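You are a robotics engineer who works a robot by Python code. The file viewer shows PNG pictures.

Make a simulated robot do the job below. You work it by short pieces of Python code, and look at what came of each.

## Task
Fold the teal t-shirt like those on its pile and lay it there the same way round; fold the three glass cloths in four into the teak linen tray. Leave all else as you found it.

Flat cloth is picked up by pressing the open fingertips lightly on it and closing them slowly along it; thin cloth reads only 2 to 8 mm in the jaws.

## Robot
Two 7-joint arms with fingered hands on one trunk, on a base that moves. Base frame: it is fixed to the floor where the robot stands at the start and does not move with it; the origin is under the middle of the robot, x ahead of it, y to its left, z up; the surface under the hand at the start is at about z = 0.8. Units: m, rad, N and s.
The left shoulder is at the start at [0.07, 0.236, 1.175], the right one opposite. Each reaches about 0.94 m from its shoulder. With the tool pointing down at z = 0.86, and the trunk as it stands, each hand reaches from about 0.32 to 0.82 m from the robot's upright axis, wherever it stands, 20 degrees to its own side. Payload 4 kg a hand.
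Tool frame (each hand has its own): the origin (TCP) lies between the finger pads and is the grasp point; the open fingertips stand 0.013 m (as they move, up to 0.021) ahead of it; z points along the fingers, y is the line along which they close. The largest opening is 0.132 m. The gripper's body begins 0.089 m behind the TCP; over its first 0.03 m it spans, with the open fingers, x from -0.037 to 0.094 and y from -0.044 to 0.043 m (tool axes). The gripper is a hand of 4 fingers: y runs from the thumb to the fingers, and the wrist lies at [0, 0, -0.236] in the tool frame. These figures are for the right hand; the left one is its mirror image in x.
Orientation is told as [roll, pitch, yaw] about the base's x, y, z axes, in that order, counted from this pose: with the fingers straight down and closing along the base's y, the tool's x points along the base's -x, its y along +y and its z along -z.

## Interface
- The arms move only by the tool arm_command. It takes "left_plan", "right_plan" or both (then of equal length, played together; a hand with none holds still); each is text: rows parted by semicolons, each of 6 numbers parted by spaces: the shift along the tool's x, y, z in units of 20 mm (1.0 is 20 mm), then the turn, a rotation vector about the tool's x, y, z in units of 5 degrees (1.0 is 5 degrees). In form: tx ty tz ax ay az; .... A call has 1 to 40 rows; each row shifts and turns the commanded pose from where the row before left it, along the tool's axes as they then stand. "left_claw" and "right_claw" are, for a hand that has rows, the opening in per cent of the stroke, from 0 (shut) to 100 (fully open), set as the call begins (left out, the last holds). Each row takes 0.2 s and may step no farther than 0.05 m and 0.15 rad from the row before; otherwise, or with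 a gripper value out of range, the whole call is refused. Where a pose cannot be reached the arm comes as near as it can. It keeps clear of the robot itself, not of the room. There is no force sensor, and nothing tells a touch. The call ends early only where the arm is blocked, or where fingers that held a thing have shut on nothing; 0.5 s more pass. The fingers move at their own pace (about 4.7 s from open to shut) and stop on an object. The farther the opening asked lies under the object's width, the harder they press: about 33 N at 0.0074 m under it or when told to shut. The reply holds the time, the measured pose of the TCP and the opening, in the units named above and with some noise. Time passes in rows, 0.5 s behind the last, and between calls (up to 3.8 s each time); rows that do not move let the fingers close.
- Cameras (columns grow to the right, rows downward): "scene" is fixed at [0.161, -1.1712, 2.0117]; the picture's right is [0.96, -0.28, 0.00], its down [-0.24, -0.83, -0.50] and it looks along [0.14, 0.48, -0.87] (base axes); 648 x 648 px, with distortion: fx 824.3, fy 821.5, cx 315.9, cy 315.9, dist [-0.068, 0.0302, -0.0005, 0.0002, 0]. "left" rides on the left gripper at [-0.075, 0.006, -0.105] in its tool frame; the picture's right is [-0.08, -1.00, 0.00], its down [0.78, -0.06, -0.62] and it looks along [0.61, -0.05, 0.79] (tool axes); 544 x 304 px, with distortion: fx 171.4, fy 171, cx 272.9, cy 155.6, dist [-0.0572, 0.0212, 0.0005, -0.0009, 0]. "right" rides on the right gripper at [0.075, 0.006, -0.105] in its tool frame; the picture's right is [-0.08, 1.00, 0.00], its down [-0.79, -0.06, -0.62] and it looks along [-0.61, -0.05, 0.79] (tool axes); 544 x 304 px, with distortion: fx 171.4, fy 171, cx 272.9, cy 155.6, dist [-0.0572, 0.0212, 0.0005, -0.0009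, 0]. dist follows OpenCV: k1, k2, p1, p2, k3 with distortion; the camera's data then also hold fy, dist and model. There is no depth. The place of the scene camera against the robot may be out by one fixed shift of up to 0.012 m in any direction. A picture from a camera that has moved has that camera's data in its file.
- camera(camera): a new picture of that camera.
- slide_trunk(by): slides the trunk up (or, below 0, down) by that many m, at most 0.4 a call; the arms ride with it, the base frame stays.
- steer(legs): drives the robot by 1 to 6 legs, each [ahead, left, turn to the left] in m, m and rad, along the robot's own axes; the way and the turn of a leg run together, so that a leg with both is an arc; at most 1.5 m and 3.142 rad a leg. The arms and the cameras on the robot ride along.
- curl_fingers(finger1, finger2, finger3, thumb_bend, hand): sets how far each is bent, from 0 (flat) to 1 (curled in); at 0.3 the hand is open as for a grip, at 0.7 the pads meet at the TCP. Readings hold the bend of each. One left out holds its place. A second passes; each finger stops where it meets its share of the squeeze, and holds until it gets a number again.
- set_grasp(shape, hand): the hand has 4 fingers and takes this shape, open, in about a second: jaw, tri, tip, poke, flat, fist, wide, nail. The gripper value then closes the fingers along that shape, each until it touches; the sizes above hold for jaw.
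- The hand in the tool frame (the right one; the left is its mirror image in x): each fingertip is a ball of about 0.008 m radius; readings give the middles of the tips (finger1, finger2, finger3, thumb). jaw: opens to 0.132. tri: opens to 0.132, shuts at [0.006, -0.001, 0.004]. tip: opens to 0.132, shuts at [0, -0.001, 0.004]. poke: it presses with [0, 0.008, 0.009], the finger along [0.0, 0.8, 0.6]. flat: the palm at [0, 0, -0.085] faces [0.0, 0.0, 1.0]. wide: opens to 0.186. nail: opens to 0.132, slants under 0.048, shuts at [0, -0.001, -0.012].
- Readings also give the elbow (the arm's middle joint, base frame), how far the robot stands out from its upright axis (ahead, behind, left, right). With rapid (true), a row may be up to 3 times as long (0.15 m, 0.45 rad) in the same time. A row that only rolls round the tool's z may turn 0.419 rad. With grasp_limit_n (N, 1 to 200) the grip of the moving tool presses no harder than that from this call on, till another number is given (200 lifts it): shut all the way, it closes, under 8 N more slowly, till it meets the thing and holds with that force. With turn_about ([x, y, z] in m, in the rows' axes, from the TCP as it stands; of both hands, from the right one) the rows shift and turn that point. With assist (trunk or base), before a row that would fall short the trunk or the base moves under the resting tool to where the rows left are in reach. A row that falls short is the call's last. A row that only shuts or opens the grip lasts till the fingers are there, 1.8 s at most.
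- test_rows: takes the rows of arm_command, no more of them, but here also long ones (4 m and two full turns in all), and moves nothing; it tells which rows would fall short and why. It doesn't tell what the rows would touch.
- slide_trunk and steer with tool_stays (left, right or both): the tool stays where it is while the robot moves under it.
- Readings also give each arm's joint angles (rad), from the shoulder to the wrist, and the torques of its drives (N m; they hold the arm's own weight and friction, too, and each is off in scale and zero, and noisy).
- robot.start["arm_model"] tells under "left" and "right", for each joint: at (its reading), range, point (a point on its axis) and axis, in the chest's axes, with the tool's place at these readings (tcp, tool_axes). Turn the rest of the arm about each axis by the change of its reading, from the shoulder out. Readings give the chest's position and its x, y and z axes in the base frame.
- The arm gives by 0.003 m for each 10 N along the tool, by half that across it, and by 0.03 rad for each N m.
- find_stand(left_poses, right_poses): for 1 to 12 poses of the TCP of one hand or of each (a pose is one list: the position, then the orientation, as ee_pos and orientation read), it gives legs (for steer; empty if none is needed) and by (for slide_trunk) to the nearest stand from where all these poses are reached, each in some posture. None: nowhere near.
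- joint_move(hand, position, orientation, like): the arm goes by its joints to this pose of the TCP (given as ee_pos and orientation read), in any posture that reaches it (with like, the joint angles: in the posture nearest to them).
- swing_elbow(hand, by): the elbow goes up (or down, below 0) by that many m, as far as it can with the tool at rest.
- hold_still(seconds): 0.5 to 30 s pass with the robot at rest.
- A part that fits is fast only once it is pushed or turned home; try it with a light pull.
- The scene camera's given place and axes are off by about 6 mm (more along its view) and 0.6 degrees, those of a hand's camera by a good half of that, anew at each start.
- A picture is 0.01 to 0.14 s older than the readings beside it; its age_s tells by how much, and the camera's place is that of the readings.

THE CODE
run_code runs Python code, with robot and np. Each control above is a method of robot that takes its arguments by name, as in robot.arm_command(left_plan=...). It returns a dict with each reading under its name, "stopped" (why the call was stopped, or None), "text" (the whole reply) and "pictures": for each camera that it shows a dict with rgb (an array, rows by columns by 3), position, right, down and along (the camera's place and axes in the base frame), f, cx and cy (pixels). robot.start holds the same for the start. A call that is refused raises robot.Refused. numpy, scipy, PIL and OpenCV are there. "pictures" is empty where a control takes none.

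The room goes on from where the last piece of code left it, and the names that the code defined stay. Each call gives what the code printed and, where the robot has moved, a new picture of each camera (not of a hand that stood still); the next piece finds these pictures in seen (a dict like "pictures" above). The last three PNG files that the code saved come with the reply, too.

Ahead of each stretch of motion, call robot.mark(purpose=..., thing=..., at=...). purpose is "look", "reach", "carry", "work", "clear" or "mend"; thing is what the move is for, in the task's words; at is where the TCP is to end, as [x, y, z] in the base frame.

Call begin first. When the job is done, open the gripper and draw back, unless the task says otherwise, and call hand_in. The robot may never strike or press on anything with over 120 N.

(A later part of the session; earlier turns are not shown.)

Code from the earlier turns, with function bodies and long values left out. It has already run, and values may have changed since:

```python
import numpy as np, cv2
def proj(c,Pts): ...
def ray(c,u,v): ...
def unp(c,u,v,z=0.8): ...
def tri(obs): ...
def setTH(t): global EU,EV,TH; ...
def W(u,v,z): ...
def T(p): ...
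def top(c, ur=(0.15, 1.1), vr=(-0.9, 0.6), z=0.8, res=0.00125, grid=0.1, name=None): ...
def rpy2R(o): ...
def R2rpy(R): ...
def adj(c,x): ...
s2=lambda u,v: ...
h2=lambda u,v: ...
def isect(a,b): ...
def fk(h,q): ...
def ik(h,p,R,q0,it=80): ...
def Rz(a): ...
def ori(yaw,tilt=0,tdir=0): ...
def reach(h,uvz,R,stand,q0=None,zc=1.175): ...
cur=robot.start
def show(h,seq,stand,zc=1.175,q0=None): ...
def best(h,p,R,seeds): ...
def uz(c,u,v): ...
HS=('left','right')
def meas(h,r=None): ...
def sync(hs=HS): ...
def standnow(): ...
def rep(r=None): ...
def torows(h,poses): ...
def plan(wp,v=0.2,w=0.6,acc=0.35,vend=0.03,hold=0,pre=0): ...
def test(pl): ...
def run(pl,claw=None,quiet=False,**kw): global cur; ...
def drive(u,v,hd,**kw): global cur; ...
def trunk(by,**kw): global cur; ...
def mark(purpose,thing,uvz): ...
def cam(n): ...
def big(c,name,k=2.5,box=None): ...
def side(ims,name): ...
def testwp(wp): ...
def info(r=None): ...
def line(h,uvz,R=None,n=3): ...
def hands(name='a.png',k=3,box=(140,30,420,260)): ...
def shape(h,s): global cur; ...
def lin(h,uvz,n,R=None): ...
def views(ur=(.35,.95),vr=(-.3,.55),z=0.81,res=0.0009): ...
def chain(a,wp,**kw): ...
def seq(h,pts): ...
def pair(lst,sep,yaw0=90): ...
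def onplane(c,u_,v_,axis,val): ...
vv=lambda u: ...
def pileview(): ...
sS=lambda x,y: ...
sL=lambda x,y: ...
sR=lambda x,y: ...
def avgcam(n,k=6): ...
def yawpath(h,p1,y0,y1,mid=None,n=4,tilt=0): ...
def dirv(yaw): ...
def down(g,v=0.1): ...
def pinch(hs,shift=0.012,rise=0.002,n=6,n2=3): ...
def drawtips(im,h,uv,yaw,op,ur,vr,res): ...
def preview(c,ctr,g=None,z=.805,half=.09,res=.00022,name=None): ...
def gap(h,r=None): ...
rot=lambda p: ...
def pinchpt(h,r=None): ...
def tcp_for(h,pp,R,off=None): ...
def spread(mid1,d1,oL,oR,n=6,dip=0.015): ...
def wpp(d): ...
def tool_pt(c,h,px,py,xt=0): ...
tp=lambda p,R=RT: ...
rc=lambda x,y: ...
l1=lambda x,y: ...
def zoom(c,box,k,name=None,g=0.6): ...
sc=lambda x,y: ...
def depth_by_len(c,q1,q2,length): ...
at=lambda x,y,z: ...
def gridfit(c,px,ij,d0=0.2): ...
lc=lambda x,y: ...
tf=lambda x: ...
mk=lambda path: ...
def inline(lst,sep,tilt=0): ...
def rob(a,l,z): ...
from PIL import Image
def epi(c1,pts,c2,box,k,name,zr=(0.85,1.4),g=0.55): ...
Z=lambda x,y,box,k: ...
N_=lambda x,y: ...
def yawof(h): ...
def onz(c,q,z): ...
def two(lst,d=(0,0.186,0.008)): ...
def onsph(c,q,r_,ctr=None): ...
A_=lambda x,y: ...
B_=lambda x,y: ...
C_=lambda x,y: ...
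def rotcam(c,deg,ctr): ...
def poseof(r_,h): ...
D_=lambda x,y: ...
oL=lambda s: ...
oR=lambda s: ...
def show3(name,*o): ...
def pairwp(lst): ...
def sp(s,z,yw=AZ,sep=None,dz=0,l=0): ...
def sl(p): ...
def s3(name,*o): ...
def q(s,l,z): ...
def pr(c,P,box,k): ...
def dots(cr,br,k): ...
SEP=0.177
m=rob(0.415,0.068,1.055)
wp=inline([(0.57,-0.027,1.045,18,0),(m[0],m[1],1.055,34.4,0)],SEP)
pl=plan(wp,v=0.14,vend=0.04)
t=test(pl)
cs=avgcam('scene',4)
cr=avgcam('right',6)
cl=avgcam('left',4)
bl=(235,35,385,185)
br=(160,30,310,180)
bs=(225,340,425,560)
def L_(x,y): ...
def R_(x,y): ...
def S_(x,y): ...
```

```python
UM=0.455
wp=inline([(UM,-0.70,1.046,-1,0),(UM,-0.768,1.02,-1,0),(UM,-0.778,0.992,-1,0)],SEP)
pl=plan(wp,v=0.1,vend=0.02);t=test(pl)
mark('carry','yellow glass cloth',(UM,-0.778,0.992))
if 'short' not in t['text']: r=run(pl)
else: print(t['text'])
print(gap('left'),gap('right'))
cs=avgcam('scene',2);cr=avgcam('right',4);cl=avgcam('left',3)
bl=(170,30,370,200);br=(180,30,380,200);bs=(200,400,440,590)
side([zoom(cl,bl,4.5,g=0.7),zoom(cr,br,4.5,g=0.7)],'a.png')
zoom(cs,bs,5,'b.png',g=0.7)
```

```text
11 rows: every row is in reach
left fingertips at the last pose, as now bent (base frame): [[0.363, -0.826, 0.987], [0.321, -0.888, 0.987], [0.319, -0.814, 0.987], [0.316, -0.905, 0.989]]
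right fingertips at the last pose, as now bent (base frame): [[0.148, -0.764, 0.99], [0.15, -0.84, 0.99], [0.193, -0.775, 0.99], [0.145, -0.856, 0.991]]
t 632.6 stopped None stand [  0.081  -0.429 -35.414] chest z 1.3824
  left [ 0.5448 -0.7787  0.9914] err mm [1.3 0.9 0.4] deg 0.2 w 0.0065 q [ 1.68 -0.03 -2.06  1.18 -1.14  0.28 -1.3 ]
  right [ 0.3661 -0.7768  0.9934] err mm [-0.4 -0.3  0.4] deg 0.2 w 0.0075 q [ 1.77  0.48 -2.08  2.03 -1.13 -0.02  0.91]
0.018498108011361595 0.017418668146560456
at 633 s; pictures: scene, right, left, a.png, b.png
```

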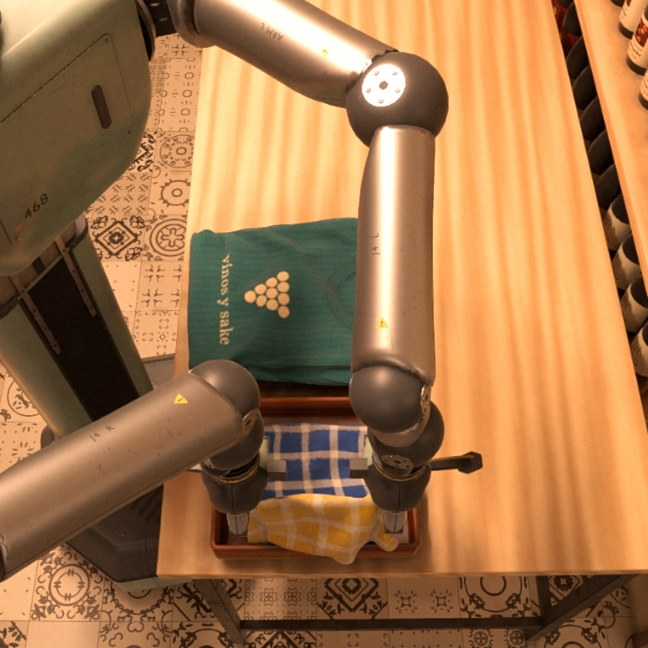

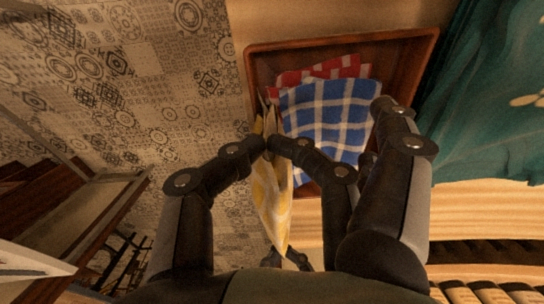

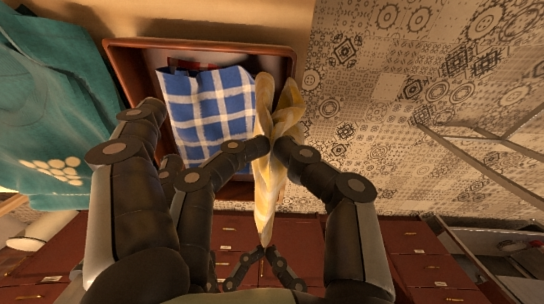

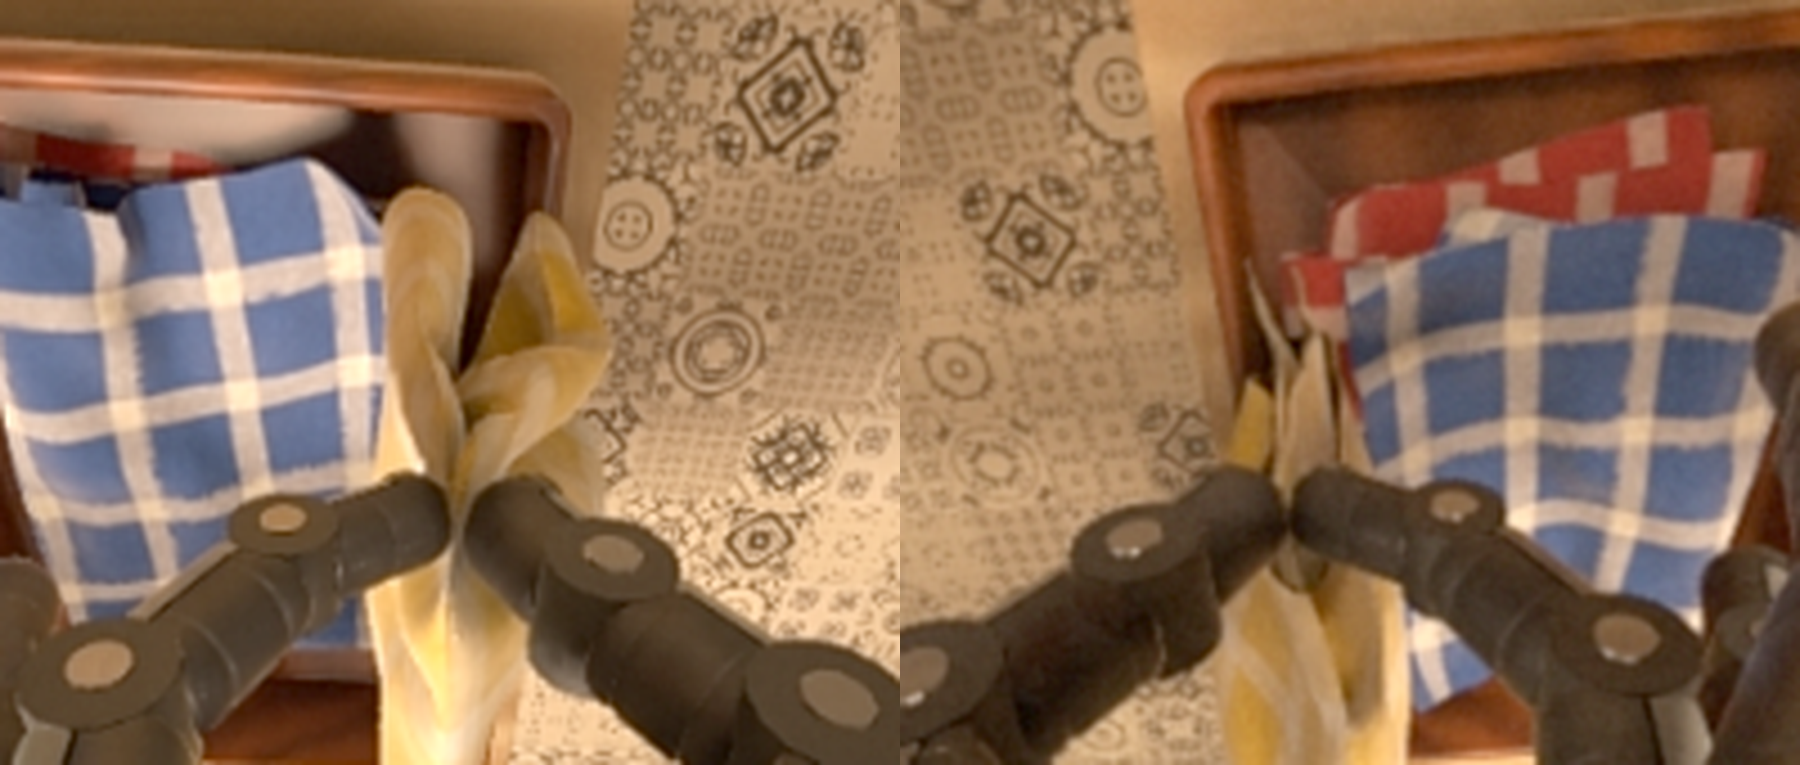

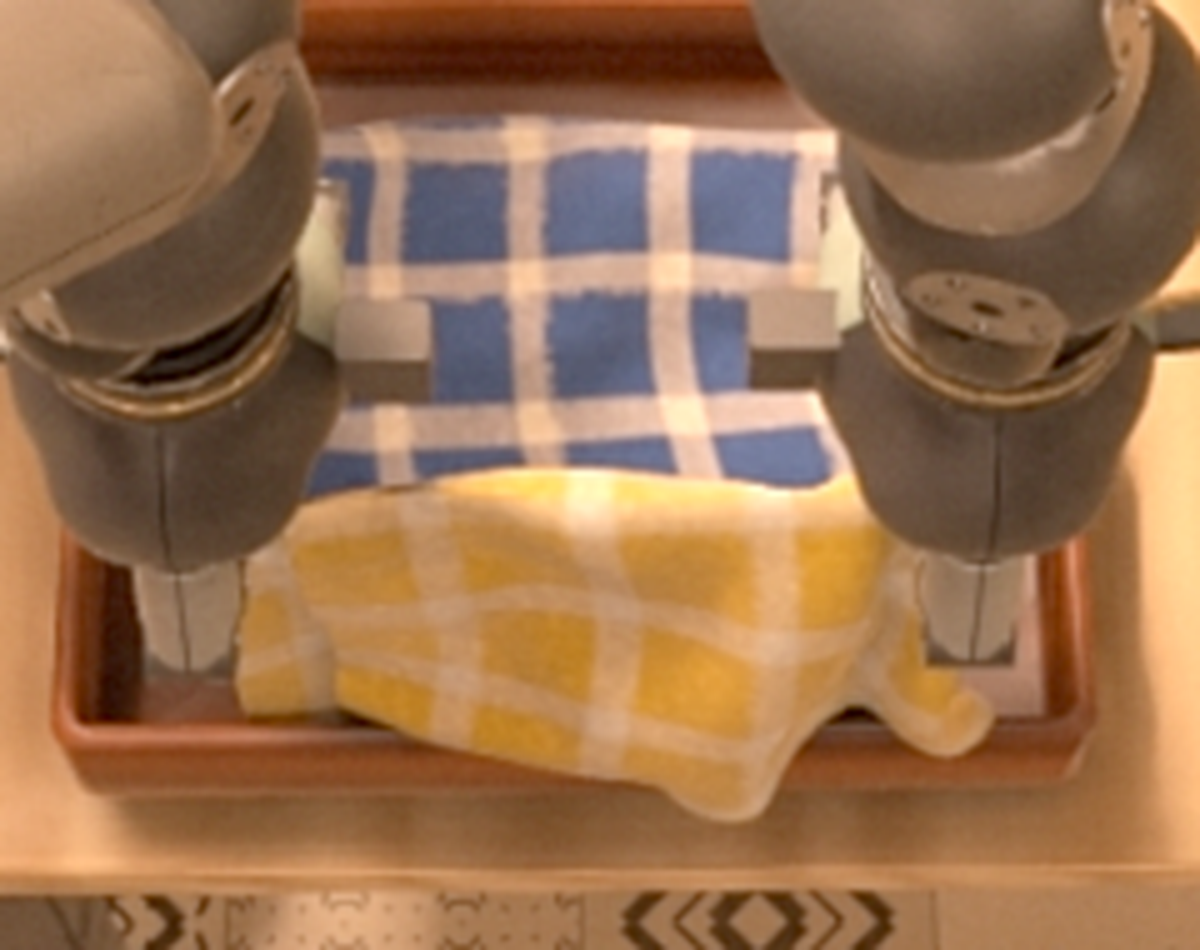

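```python
wp=inline([(UM,-0.766,0.989,-1,0),(UM,-0.757,0.973,-1,0),(UM,-0.738,0.956,-1,0),(UM,-0.70,0.930,-1,2)],SEP)
pl=plan(wp,v=0.06,vend=0.02);t=test(pl)
mark('carry','yellow glass cloth',(UM,-0.70,0.93))
if 'short' not in t['text']: r=run(pl)
else: print(t['text'])
print(gap('left'),gap('right'))
cs=avgcam('scene',3);cr=avgcam('right',5);cl=avgcam('left',3)
bl=(210,30,410,200);br=(140,30,340,200);bs=(200,400,440,590)
side([zoom(cl,bl,4.5,g=0.7),zoom(cr,br,4.5,g=0.7)],'a.png')
zoom(cs,bs,5,'b.png',g=0.7)
```

```text
10 rows: every row is in reach
left fingertips at the last pose, as now bent (base frame): [[0.384, -0.751, 0.928], [0.342, -0.813, 0.925], [0.34, -0.738, 0.927], [0.337, -0.83, 0.927]]
right fingertips at the last pose, as now bent (base frame): [[0.169, -0.689, 0.931], [0.171, -0.764, 0.928], [0.214, -0.7, 0.931], [0.166, -0.781, 0.929]]
t 635.3 stopped None stand [  0.081  -0.429 -35.414] chest z 1.3837
  left [ 0.5447 -0.6998  0.9295] err mm [1.2 1.8 0.5] deg 0.2 w 0.0065 q [ 1.6   0.14 -2.1   1.41 -1.08  0.12 -1.25]
  right [ 0.367  -0.6975  0.931 ] err mm [0.5 0.9 0. ] deg 0.2 w 0.0075 q [ 1.6   0.3  -2.09  1.98 -1.06 -0.15  1.03]
0.018498108011361595 0.017418668146560456
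at 635 s; pictures: scene, right, left, a.png, b.png
```

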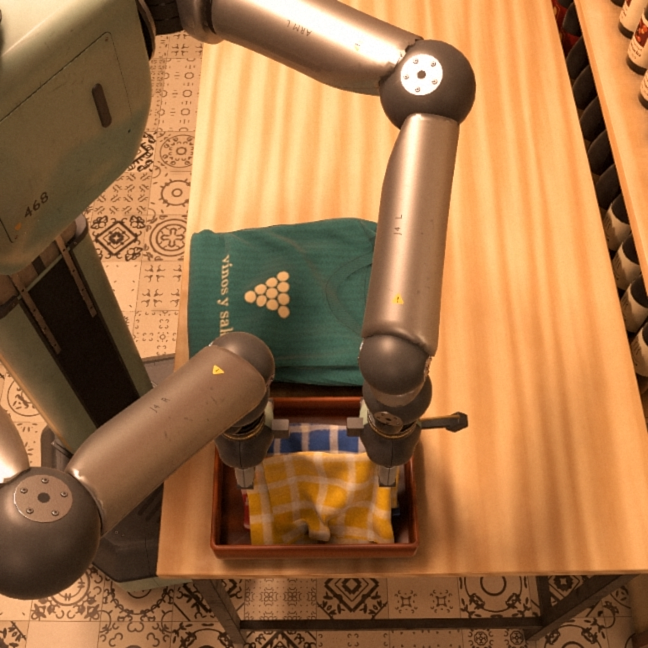

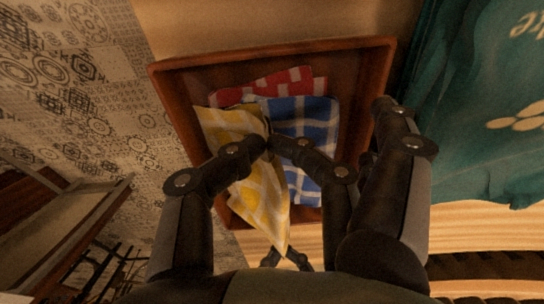

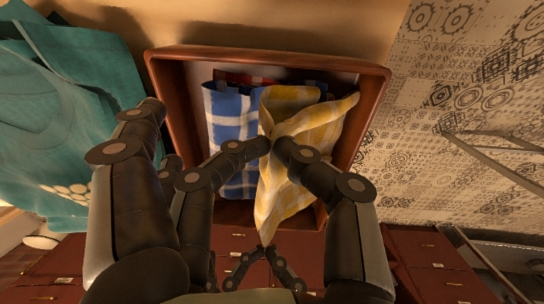

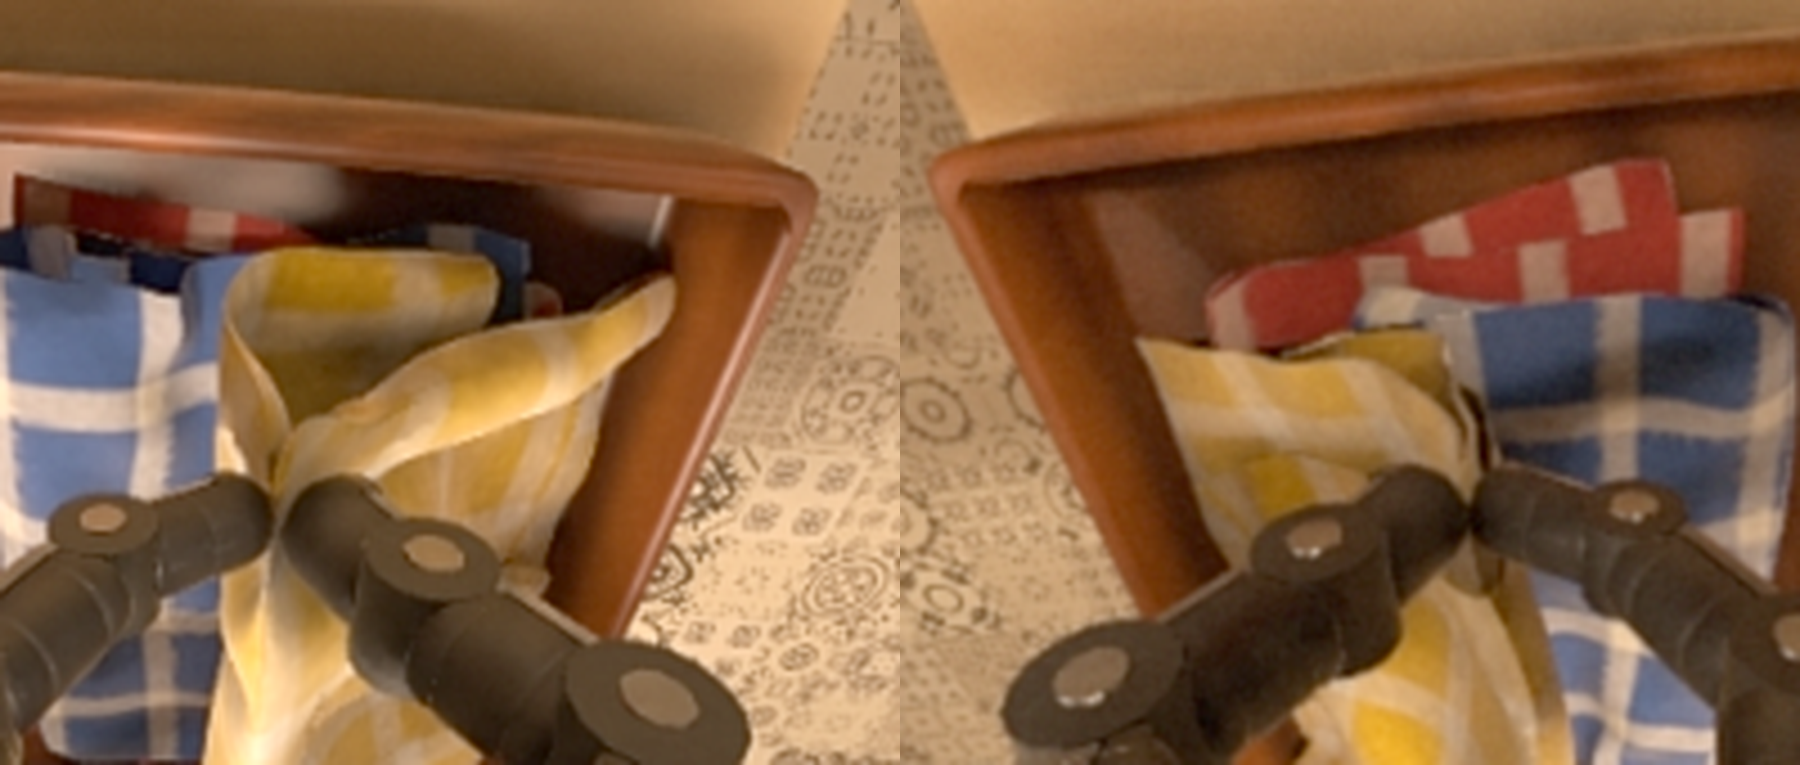

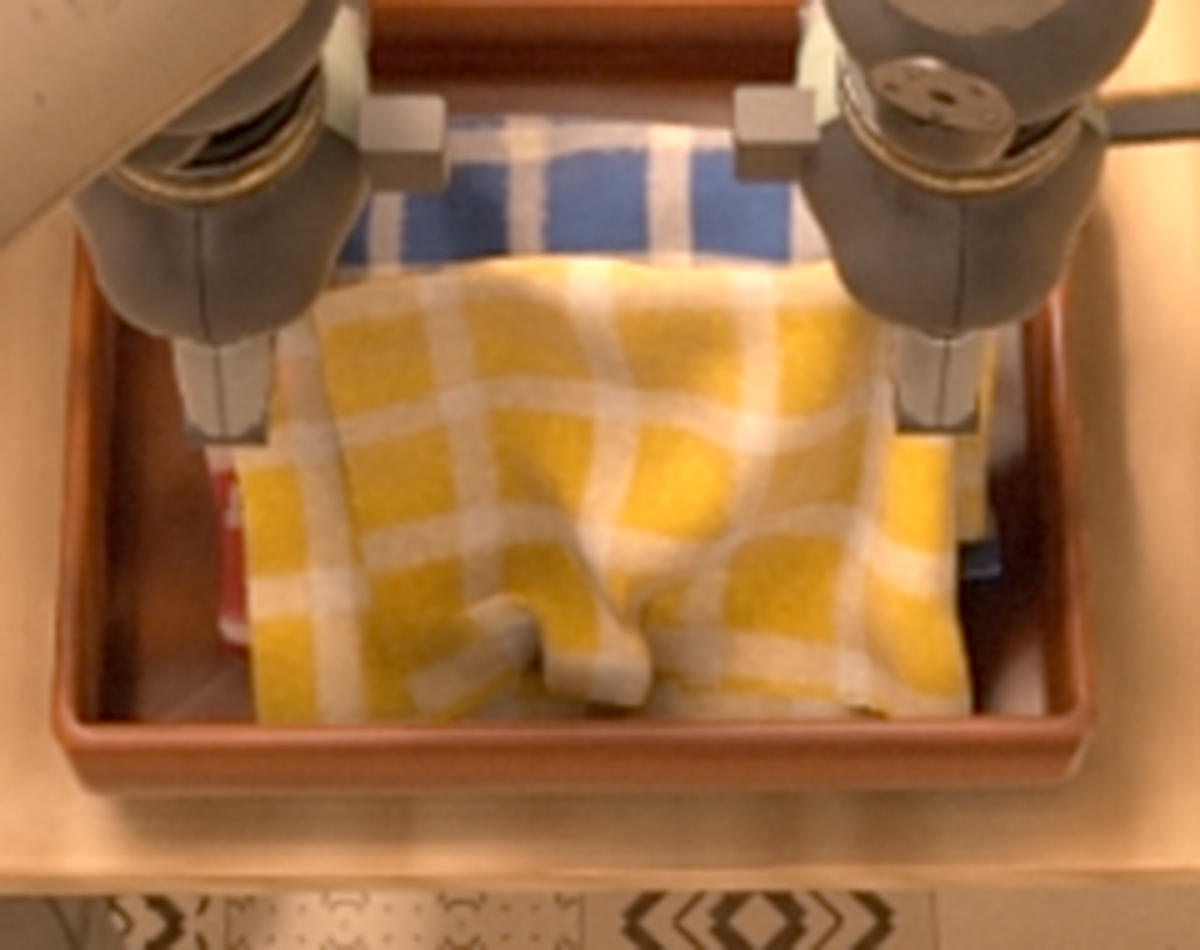

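```python
wp=inline([(UM,-0.665,0.905,-1,7),(UM,-0.636,0.879,-1,12)],SEP+0.002)
pl=plan(wp,v=0.06,vend=0.02);t=test(pl)
mark('carry','yellow glass cloth',(UM,-0.636,0.879))
if 'short' not in t['text']: r=run(pl)
else: print(t['text'])
print(gap('left'),gap('right'))
cs=avgcam('scene',3);cr=avgcam('right',5);cl=avgcam('left',3)
bl=(210,40,440,220);br=(110,40,340,220);bs=(200,380,440,570)
side([zoom(cl,bl,4,g=0.7),zoom(cr,br,4,g=0.7)],'a.png')
zoom(cs,bs,5,'b.png',g=0.7)
for h in HS:
    p,R=meas(h);print(h,[T(p+R@np.array(t)).round(3) for t in cur[h+'_fingertips']])
```

```text
8 rows: every row is in reach
left fingertips at the last pose, as now bent (base frame): [[0.402, -0.691, 0.89], [0.36, -0.751, 0.875], [0.357, -0.678, 0.89], [0.355, -0.768, 0.873]]
right fingertips at the last pose, as now bent (base frame): [[0.184, -0.628, 0.893], [0.187, -0.702, 0.878], [0.229, -0.639, 0.893], [0.182, -0.718, 0.876]]
t 638.0 stopped None stand [  0.081  -0.429 -35.414] chest z 1.3837
  left [ 0.5456 -0.6367  0.8779] err mm [ 1.1  0.9 -0.1] deg 0.2 w 0.0063 q [ 1.53  0.1  -2.21  1.35 -1.13  0.15 -1.27]
  right [ 0.3656 -0.6341  0.88  ] err mm [0.1 0.3 0. ] deg 0.3 w 0.0075 q [ 1.45  0.27 -2.11  1.9  -0.88 -0.17  0.94]
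0.019324854462582638 0.017418668146560456
left [array([ 0.57, -0.56,  0.89]), array([ 0.547, -0.627,  0.876]), array([ 0.523, -0.559,  0.891]), array([ 0.545, -0.647,  0.874])]
right [array([ 0.344, -0.557,  0.893]), array([ 0.366, -0.627,  0.878]), array([ 0.389, -0.556,  0.894]), array([ 0.366, -0.644,  0.876])]
at 638 s; pictures: scene, right, left, a.png, b.png
```

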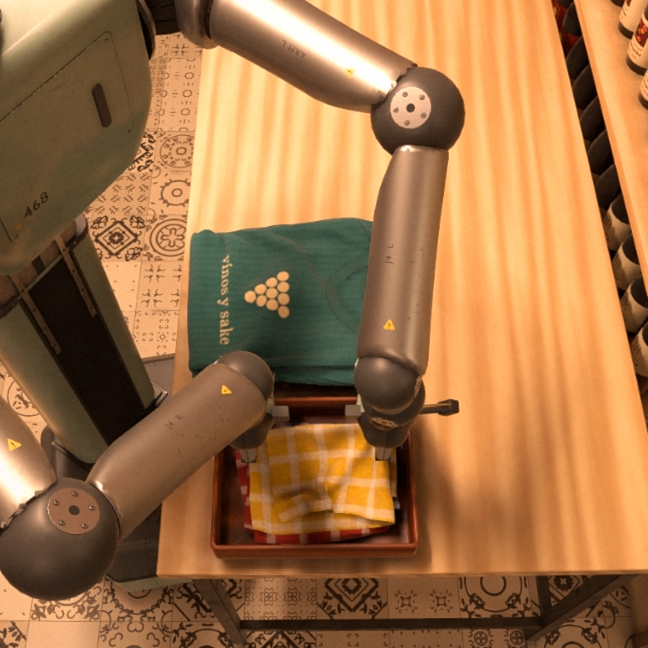

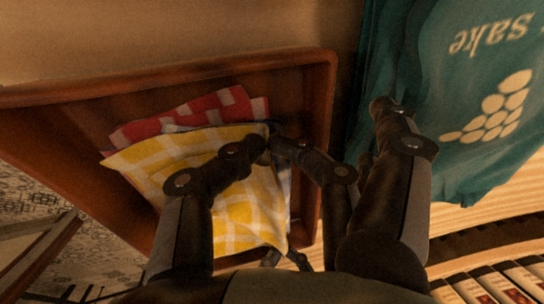

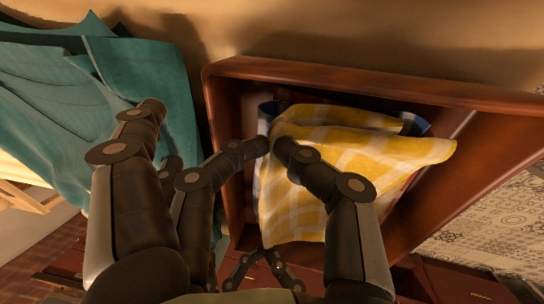

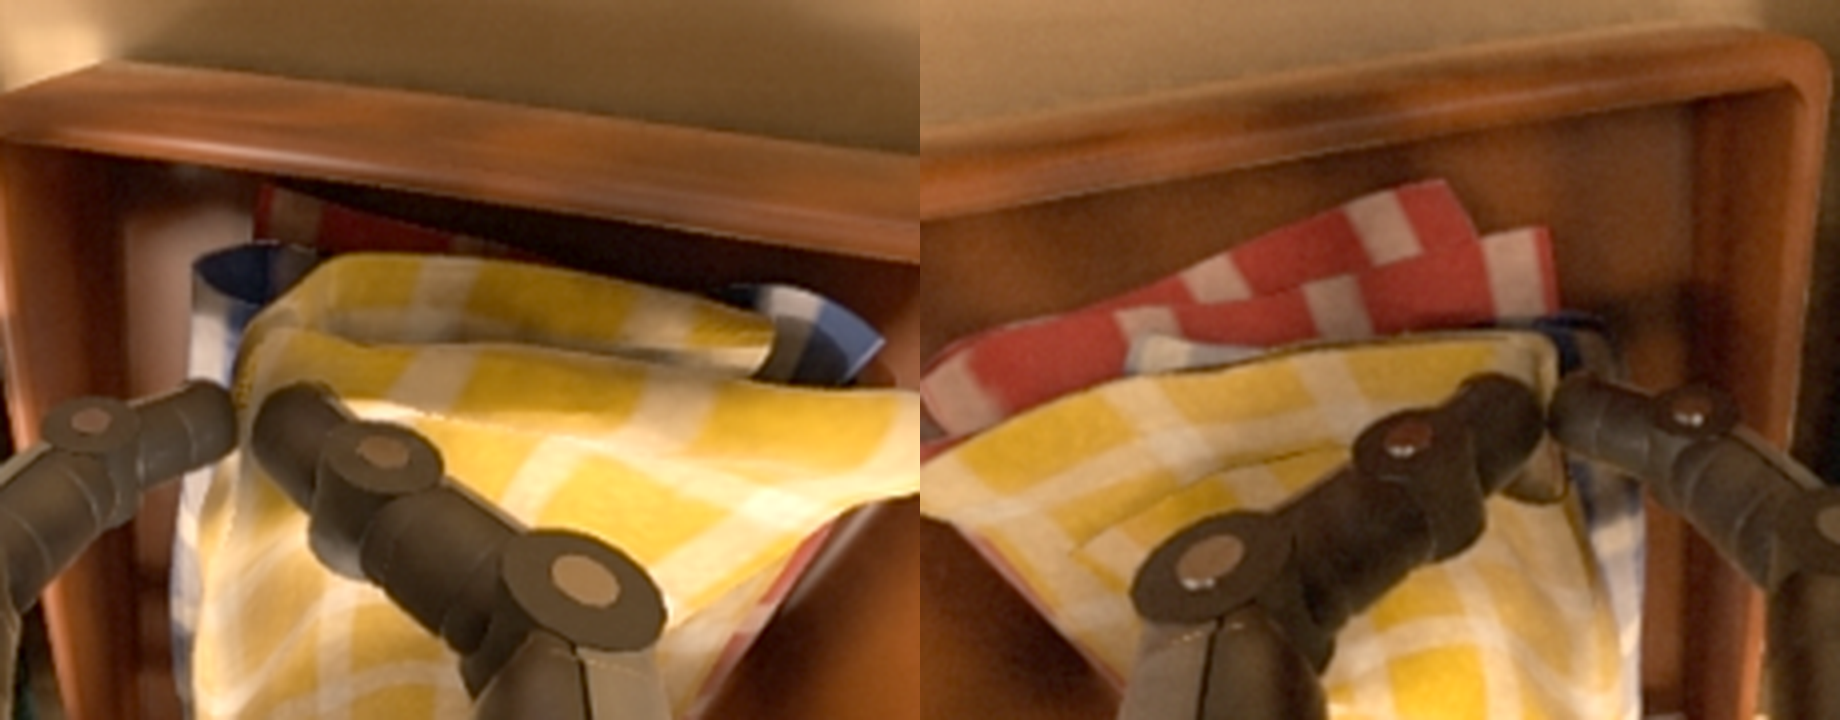

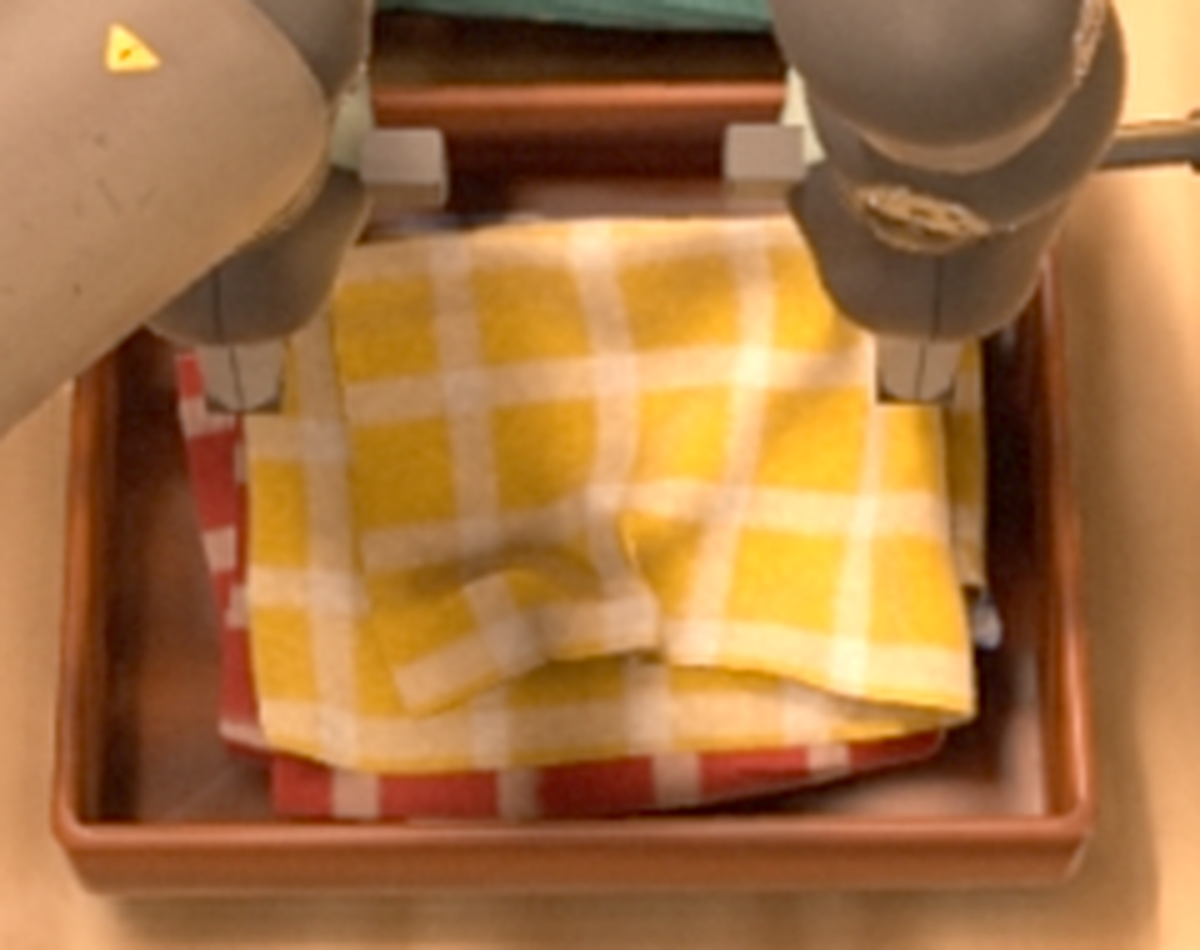

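```python
def L_(x,y): return (cl,*Z(x,y,bl,4))
def R_(x,y): return (cr,*Z(x-920,y,br,4))
def S_(x,y): return (cs,*Z(x,y,bs,5))
show3('lower far corner',L_(772,335),S_(982,585))
show3('upper far corner',(cl,456.5,144),S_(974,708))
show3('upper near corner',(cr,100,162.5),S_(265,742))
show3('outer near corner',R_(1070,555),S_(408,715))
show3('blue far corner',L_(882,340),S_(995,640))
zoom(cr,(90,100,290,220),8,'a.png',g=0.9);zoom(cl,(270,80,480,210),7,'b.png',g=0.9)
```

```text
lower far corner [ 0.5684 -0.7276  0.8507] [0.9 0.9]
upper far corner [ 0.5628 -0.7653  0.8581] [0.1 0.1]
upper near corner [ 0.3637 -0.7713  0.8541] [1.5 1.5]
outer near corner [ 0.4024 -0.7598  0.838 ] [0.5 0.5]
blue far corner [ 0.5712 -0.7445  0.8526] [1. 1.]
at 638 s; pictures: a.png, b.png
```

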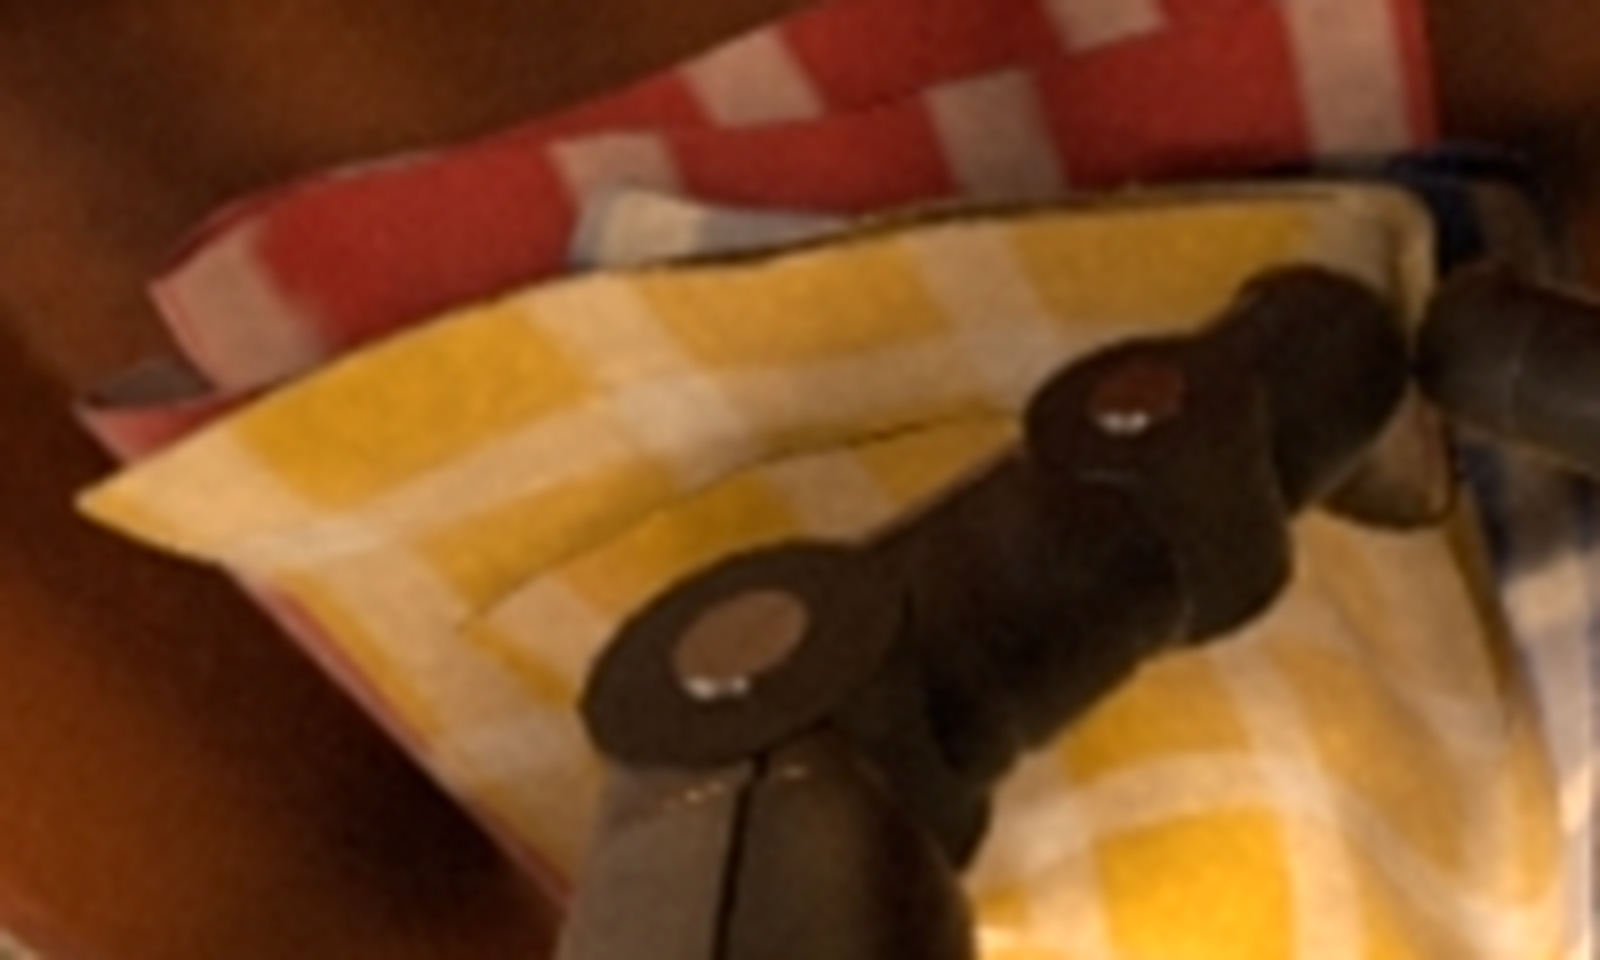

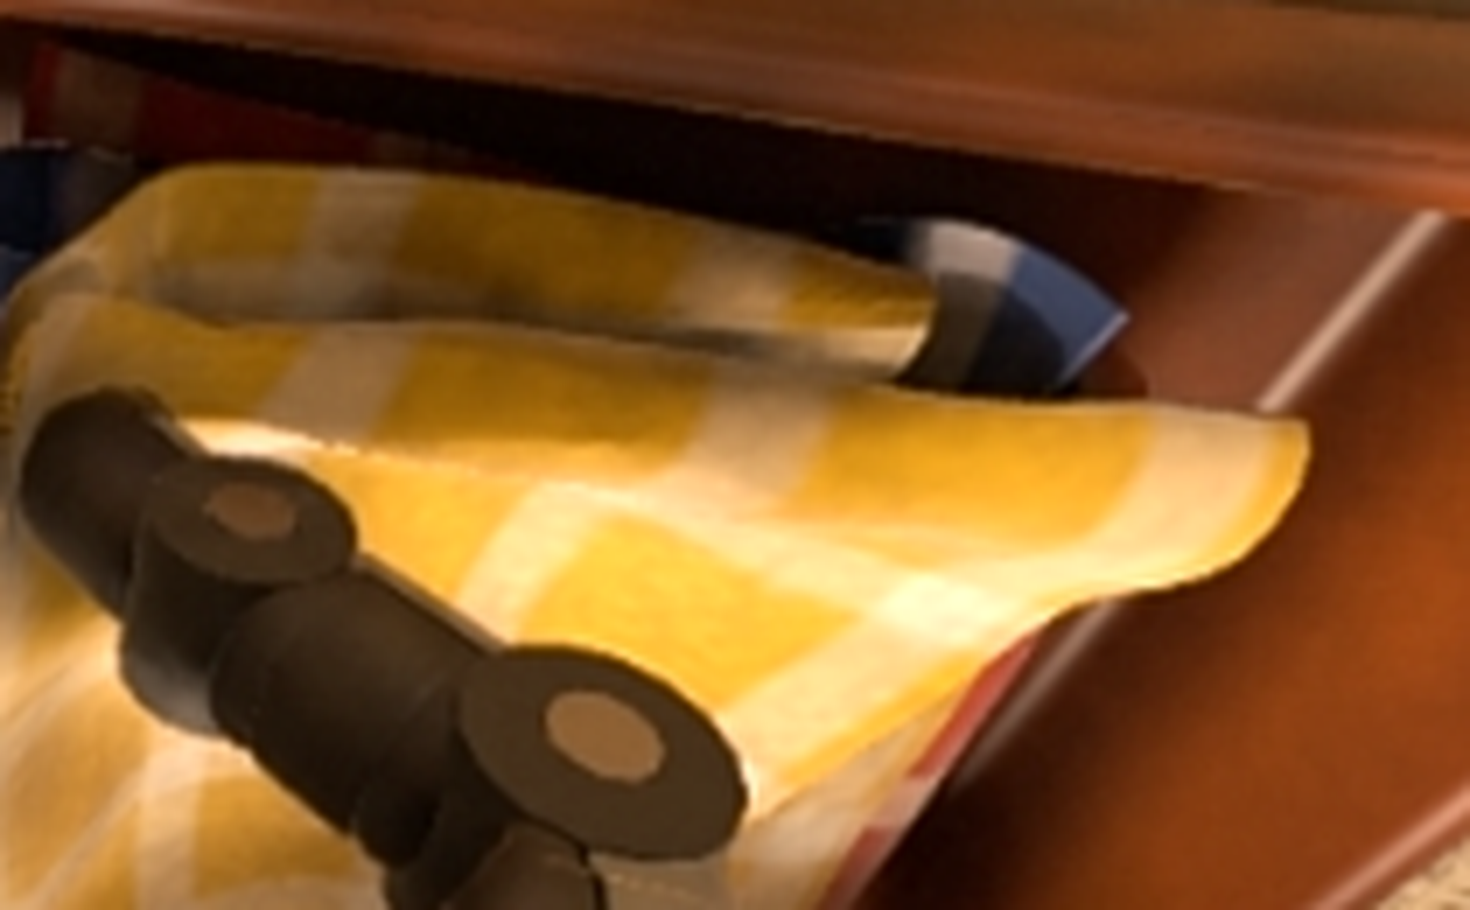

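```python
wp=inline([(UM,-0.613,0.871,-1,16)],SEP+0.002)
pl=plan(wp,v=0.04,vend=0.015);t=test(pl)
mark('carry','yellow glass cloth',(UM,-0.613,0.871))
if 'short' not in t['text']: r=run(pl)
else: print(t['text'])
print(gap('left'),gap('right'))
cs=avgcam('scene',3);cr=avgcam('right',5);cl=avgcam('left',3)
bl=(130,50,490,220);br=(70,50,430,220);bs=(200,380,440,570)
a=zoom(cl,bl,4.5,g=0.8);b=zoom(cr,br,4.5,g=0.7)
im=Image.new('RGB',(a.size[0],a.size[1]*2));im.paste(a,(0,0));im.paste(b,(0,a.size[1]));im.save('a.png')
zoom(cs,bs,5,'b.png',g=0.7)
for h in HS:
    p,R=meas(h);print(h,[T(p+R@np.array(t)).round(3) for t in cur[h+'_fingertips']])
```

```text
4 rows: every row is in reach
left fingertips at the last pose, as now bent (base frame): [[0.407, -0.669, 0.887], [0.366, -0.728, 0.868], [0.363, -0.657, 0.887], [0.361, -0.745, 0.865]]
right fingertips at the last pose, as now bent (base frame): [[0.19, -0.607, 0.89], [0.193, -0.68, 0.871], [0.235, -0.618, 0.891], [0.188, -0.696, 0.867]]
t 639.3 stopped None stand [  0.081  -0.429 -35.414] chest z 1.3837
  left [ 0.5463 -0.6138  0.8695] err mm [ 1.8  0.8 -0.5] deg 0.2 w 0.006 q [ 1.51  0.08 -2.24  1.33 -1.17  0.18 -1.28]
  right [ 0.3663 -0.611   0.8722] err mm [0.8 0.4 0.2] deg 0.3 w 0.0075 q [ 1.41  0.27 -2.09  1.87 -0.84 -0.15  0.91]
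0.019324854462582638 0.017418668146560456
left [array([ 0.57 , -0.539,  0.887]), array([ 0.547, -0.604,  0.868]), array([ 0.524, -0.537,  0.888]), array([ 0.546, -0.623,  0.865])]
right [array([ 0.344, -0.535,  0.891]), array([ 0.366, -0.604,  0.871]), array([ 0.39 , -0.534,  0.891]), array([ 0.366, -0.621,  0.867])]
at 639 s; pictures: scene, right, left, a.png, b.png
```

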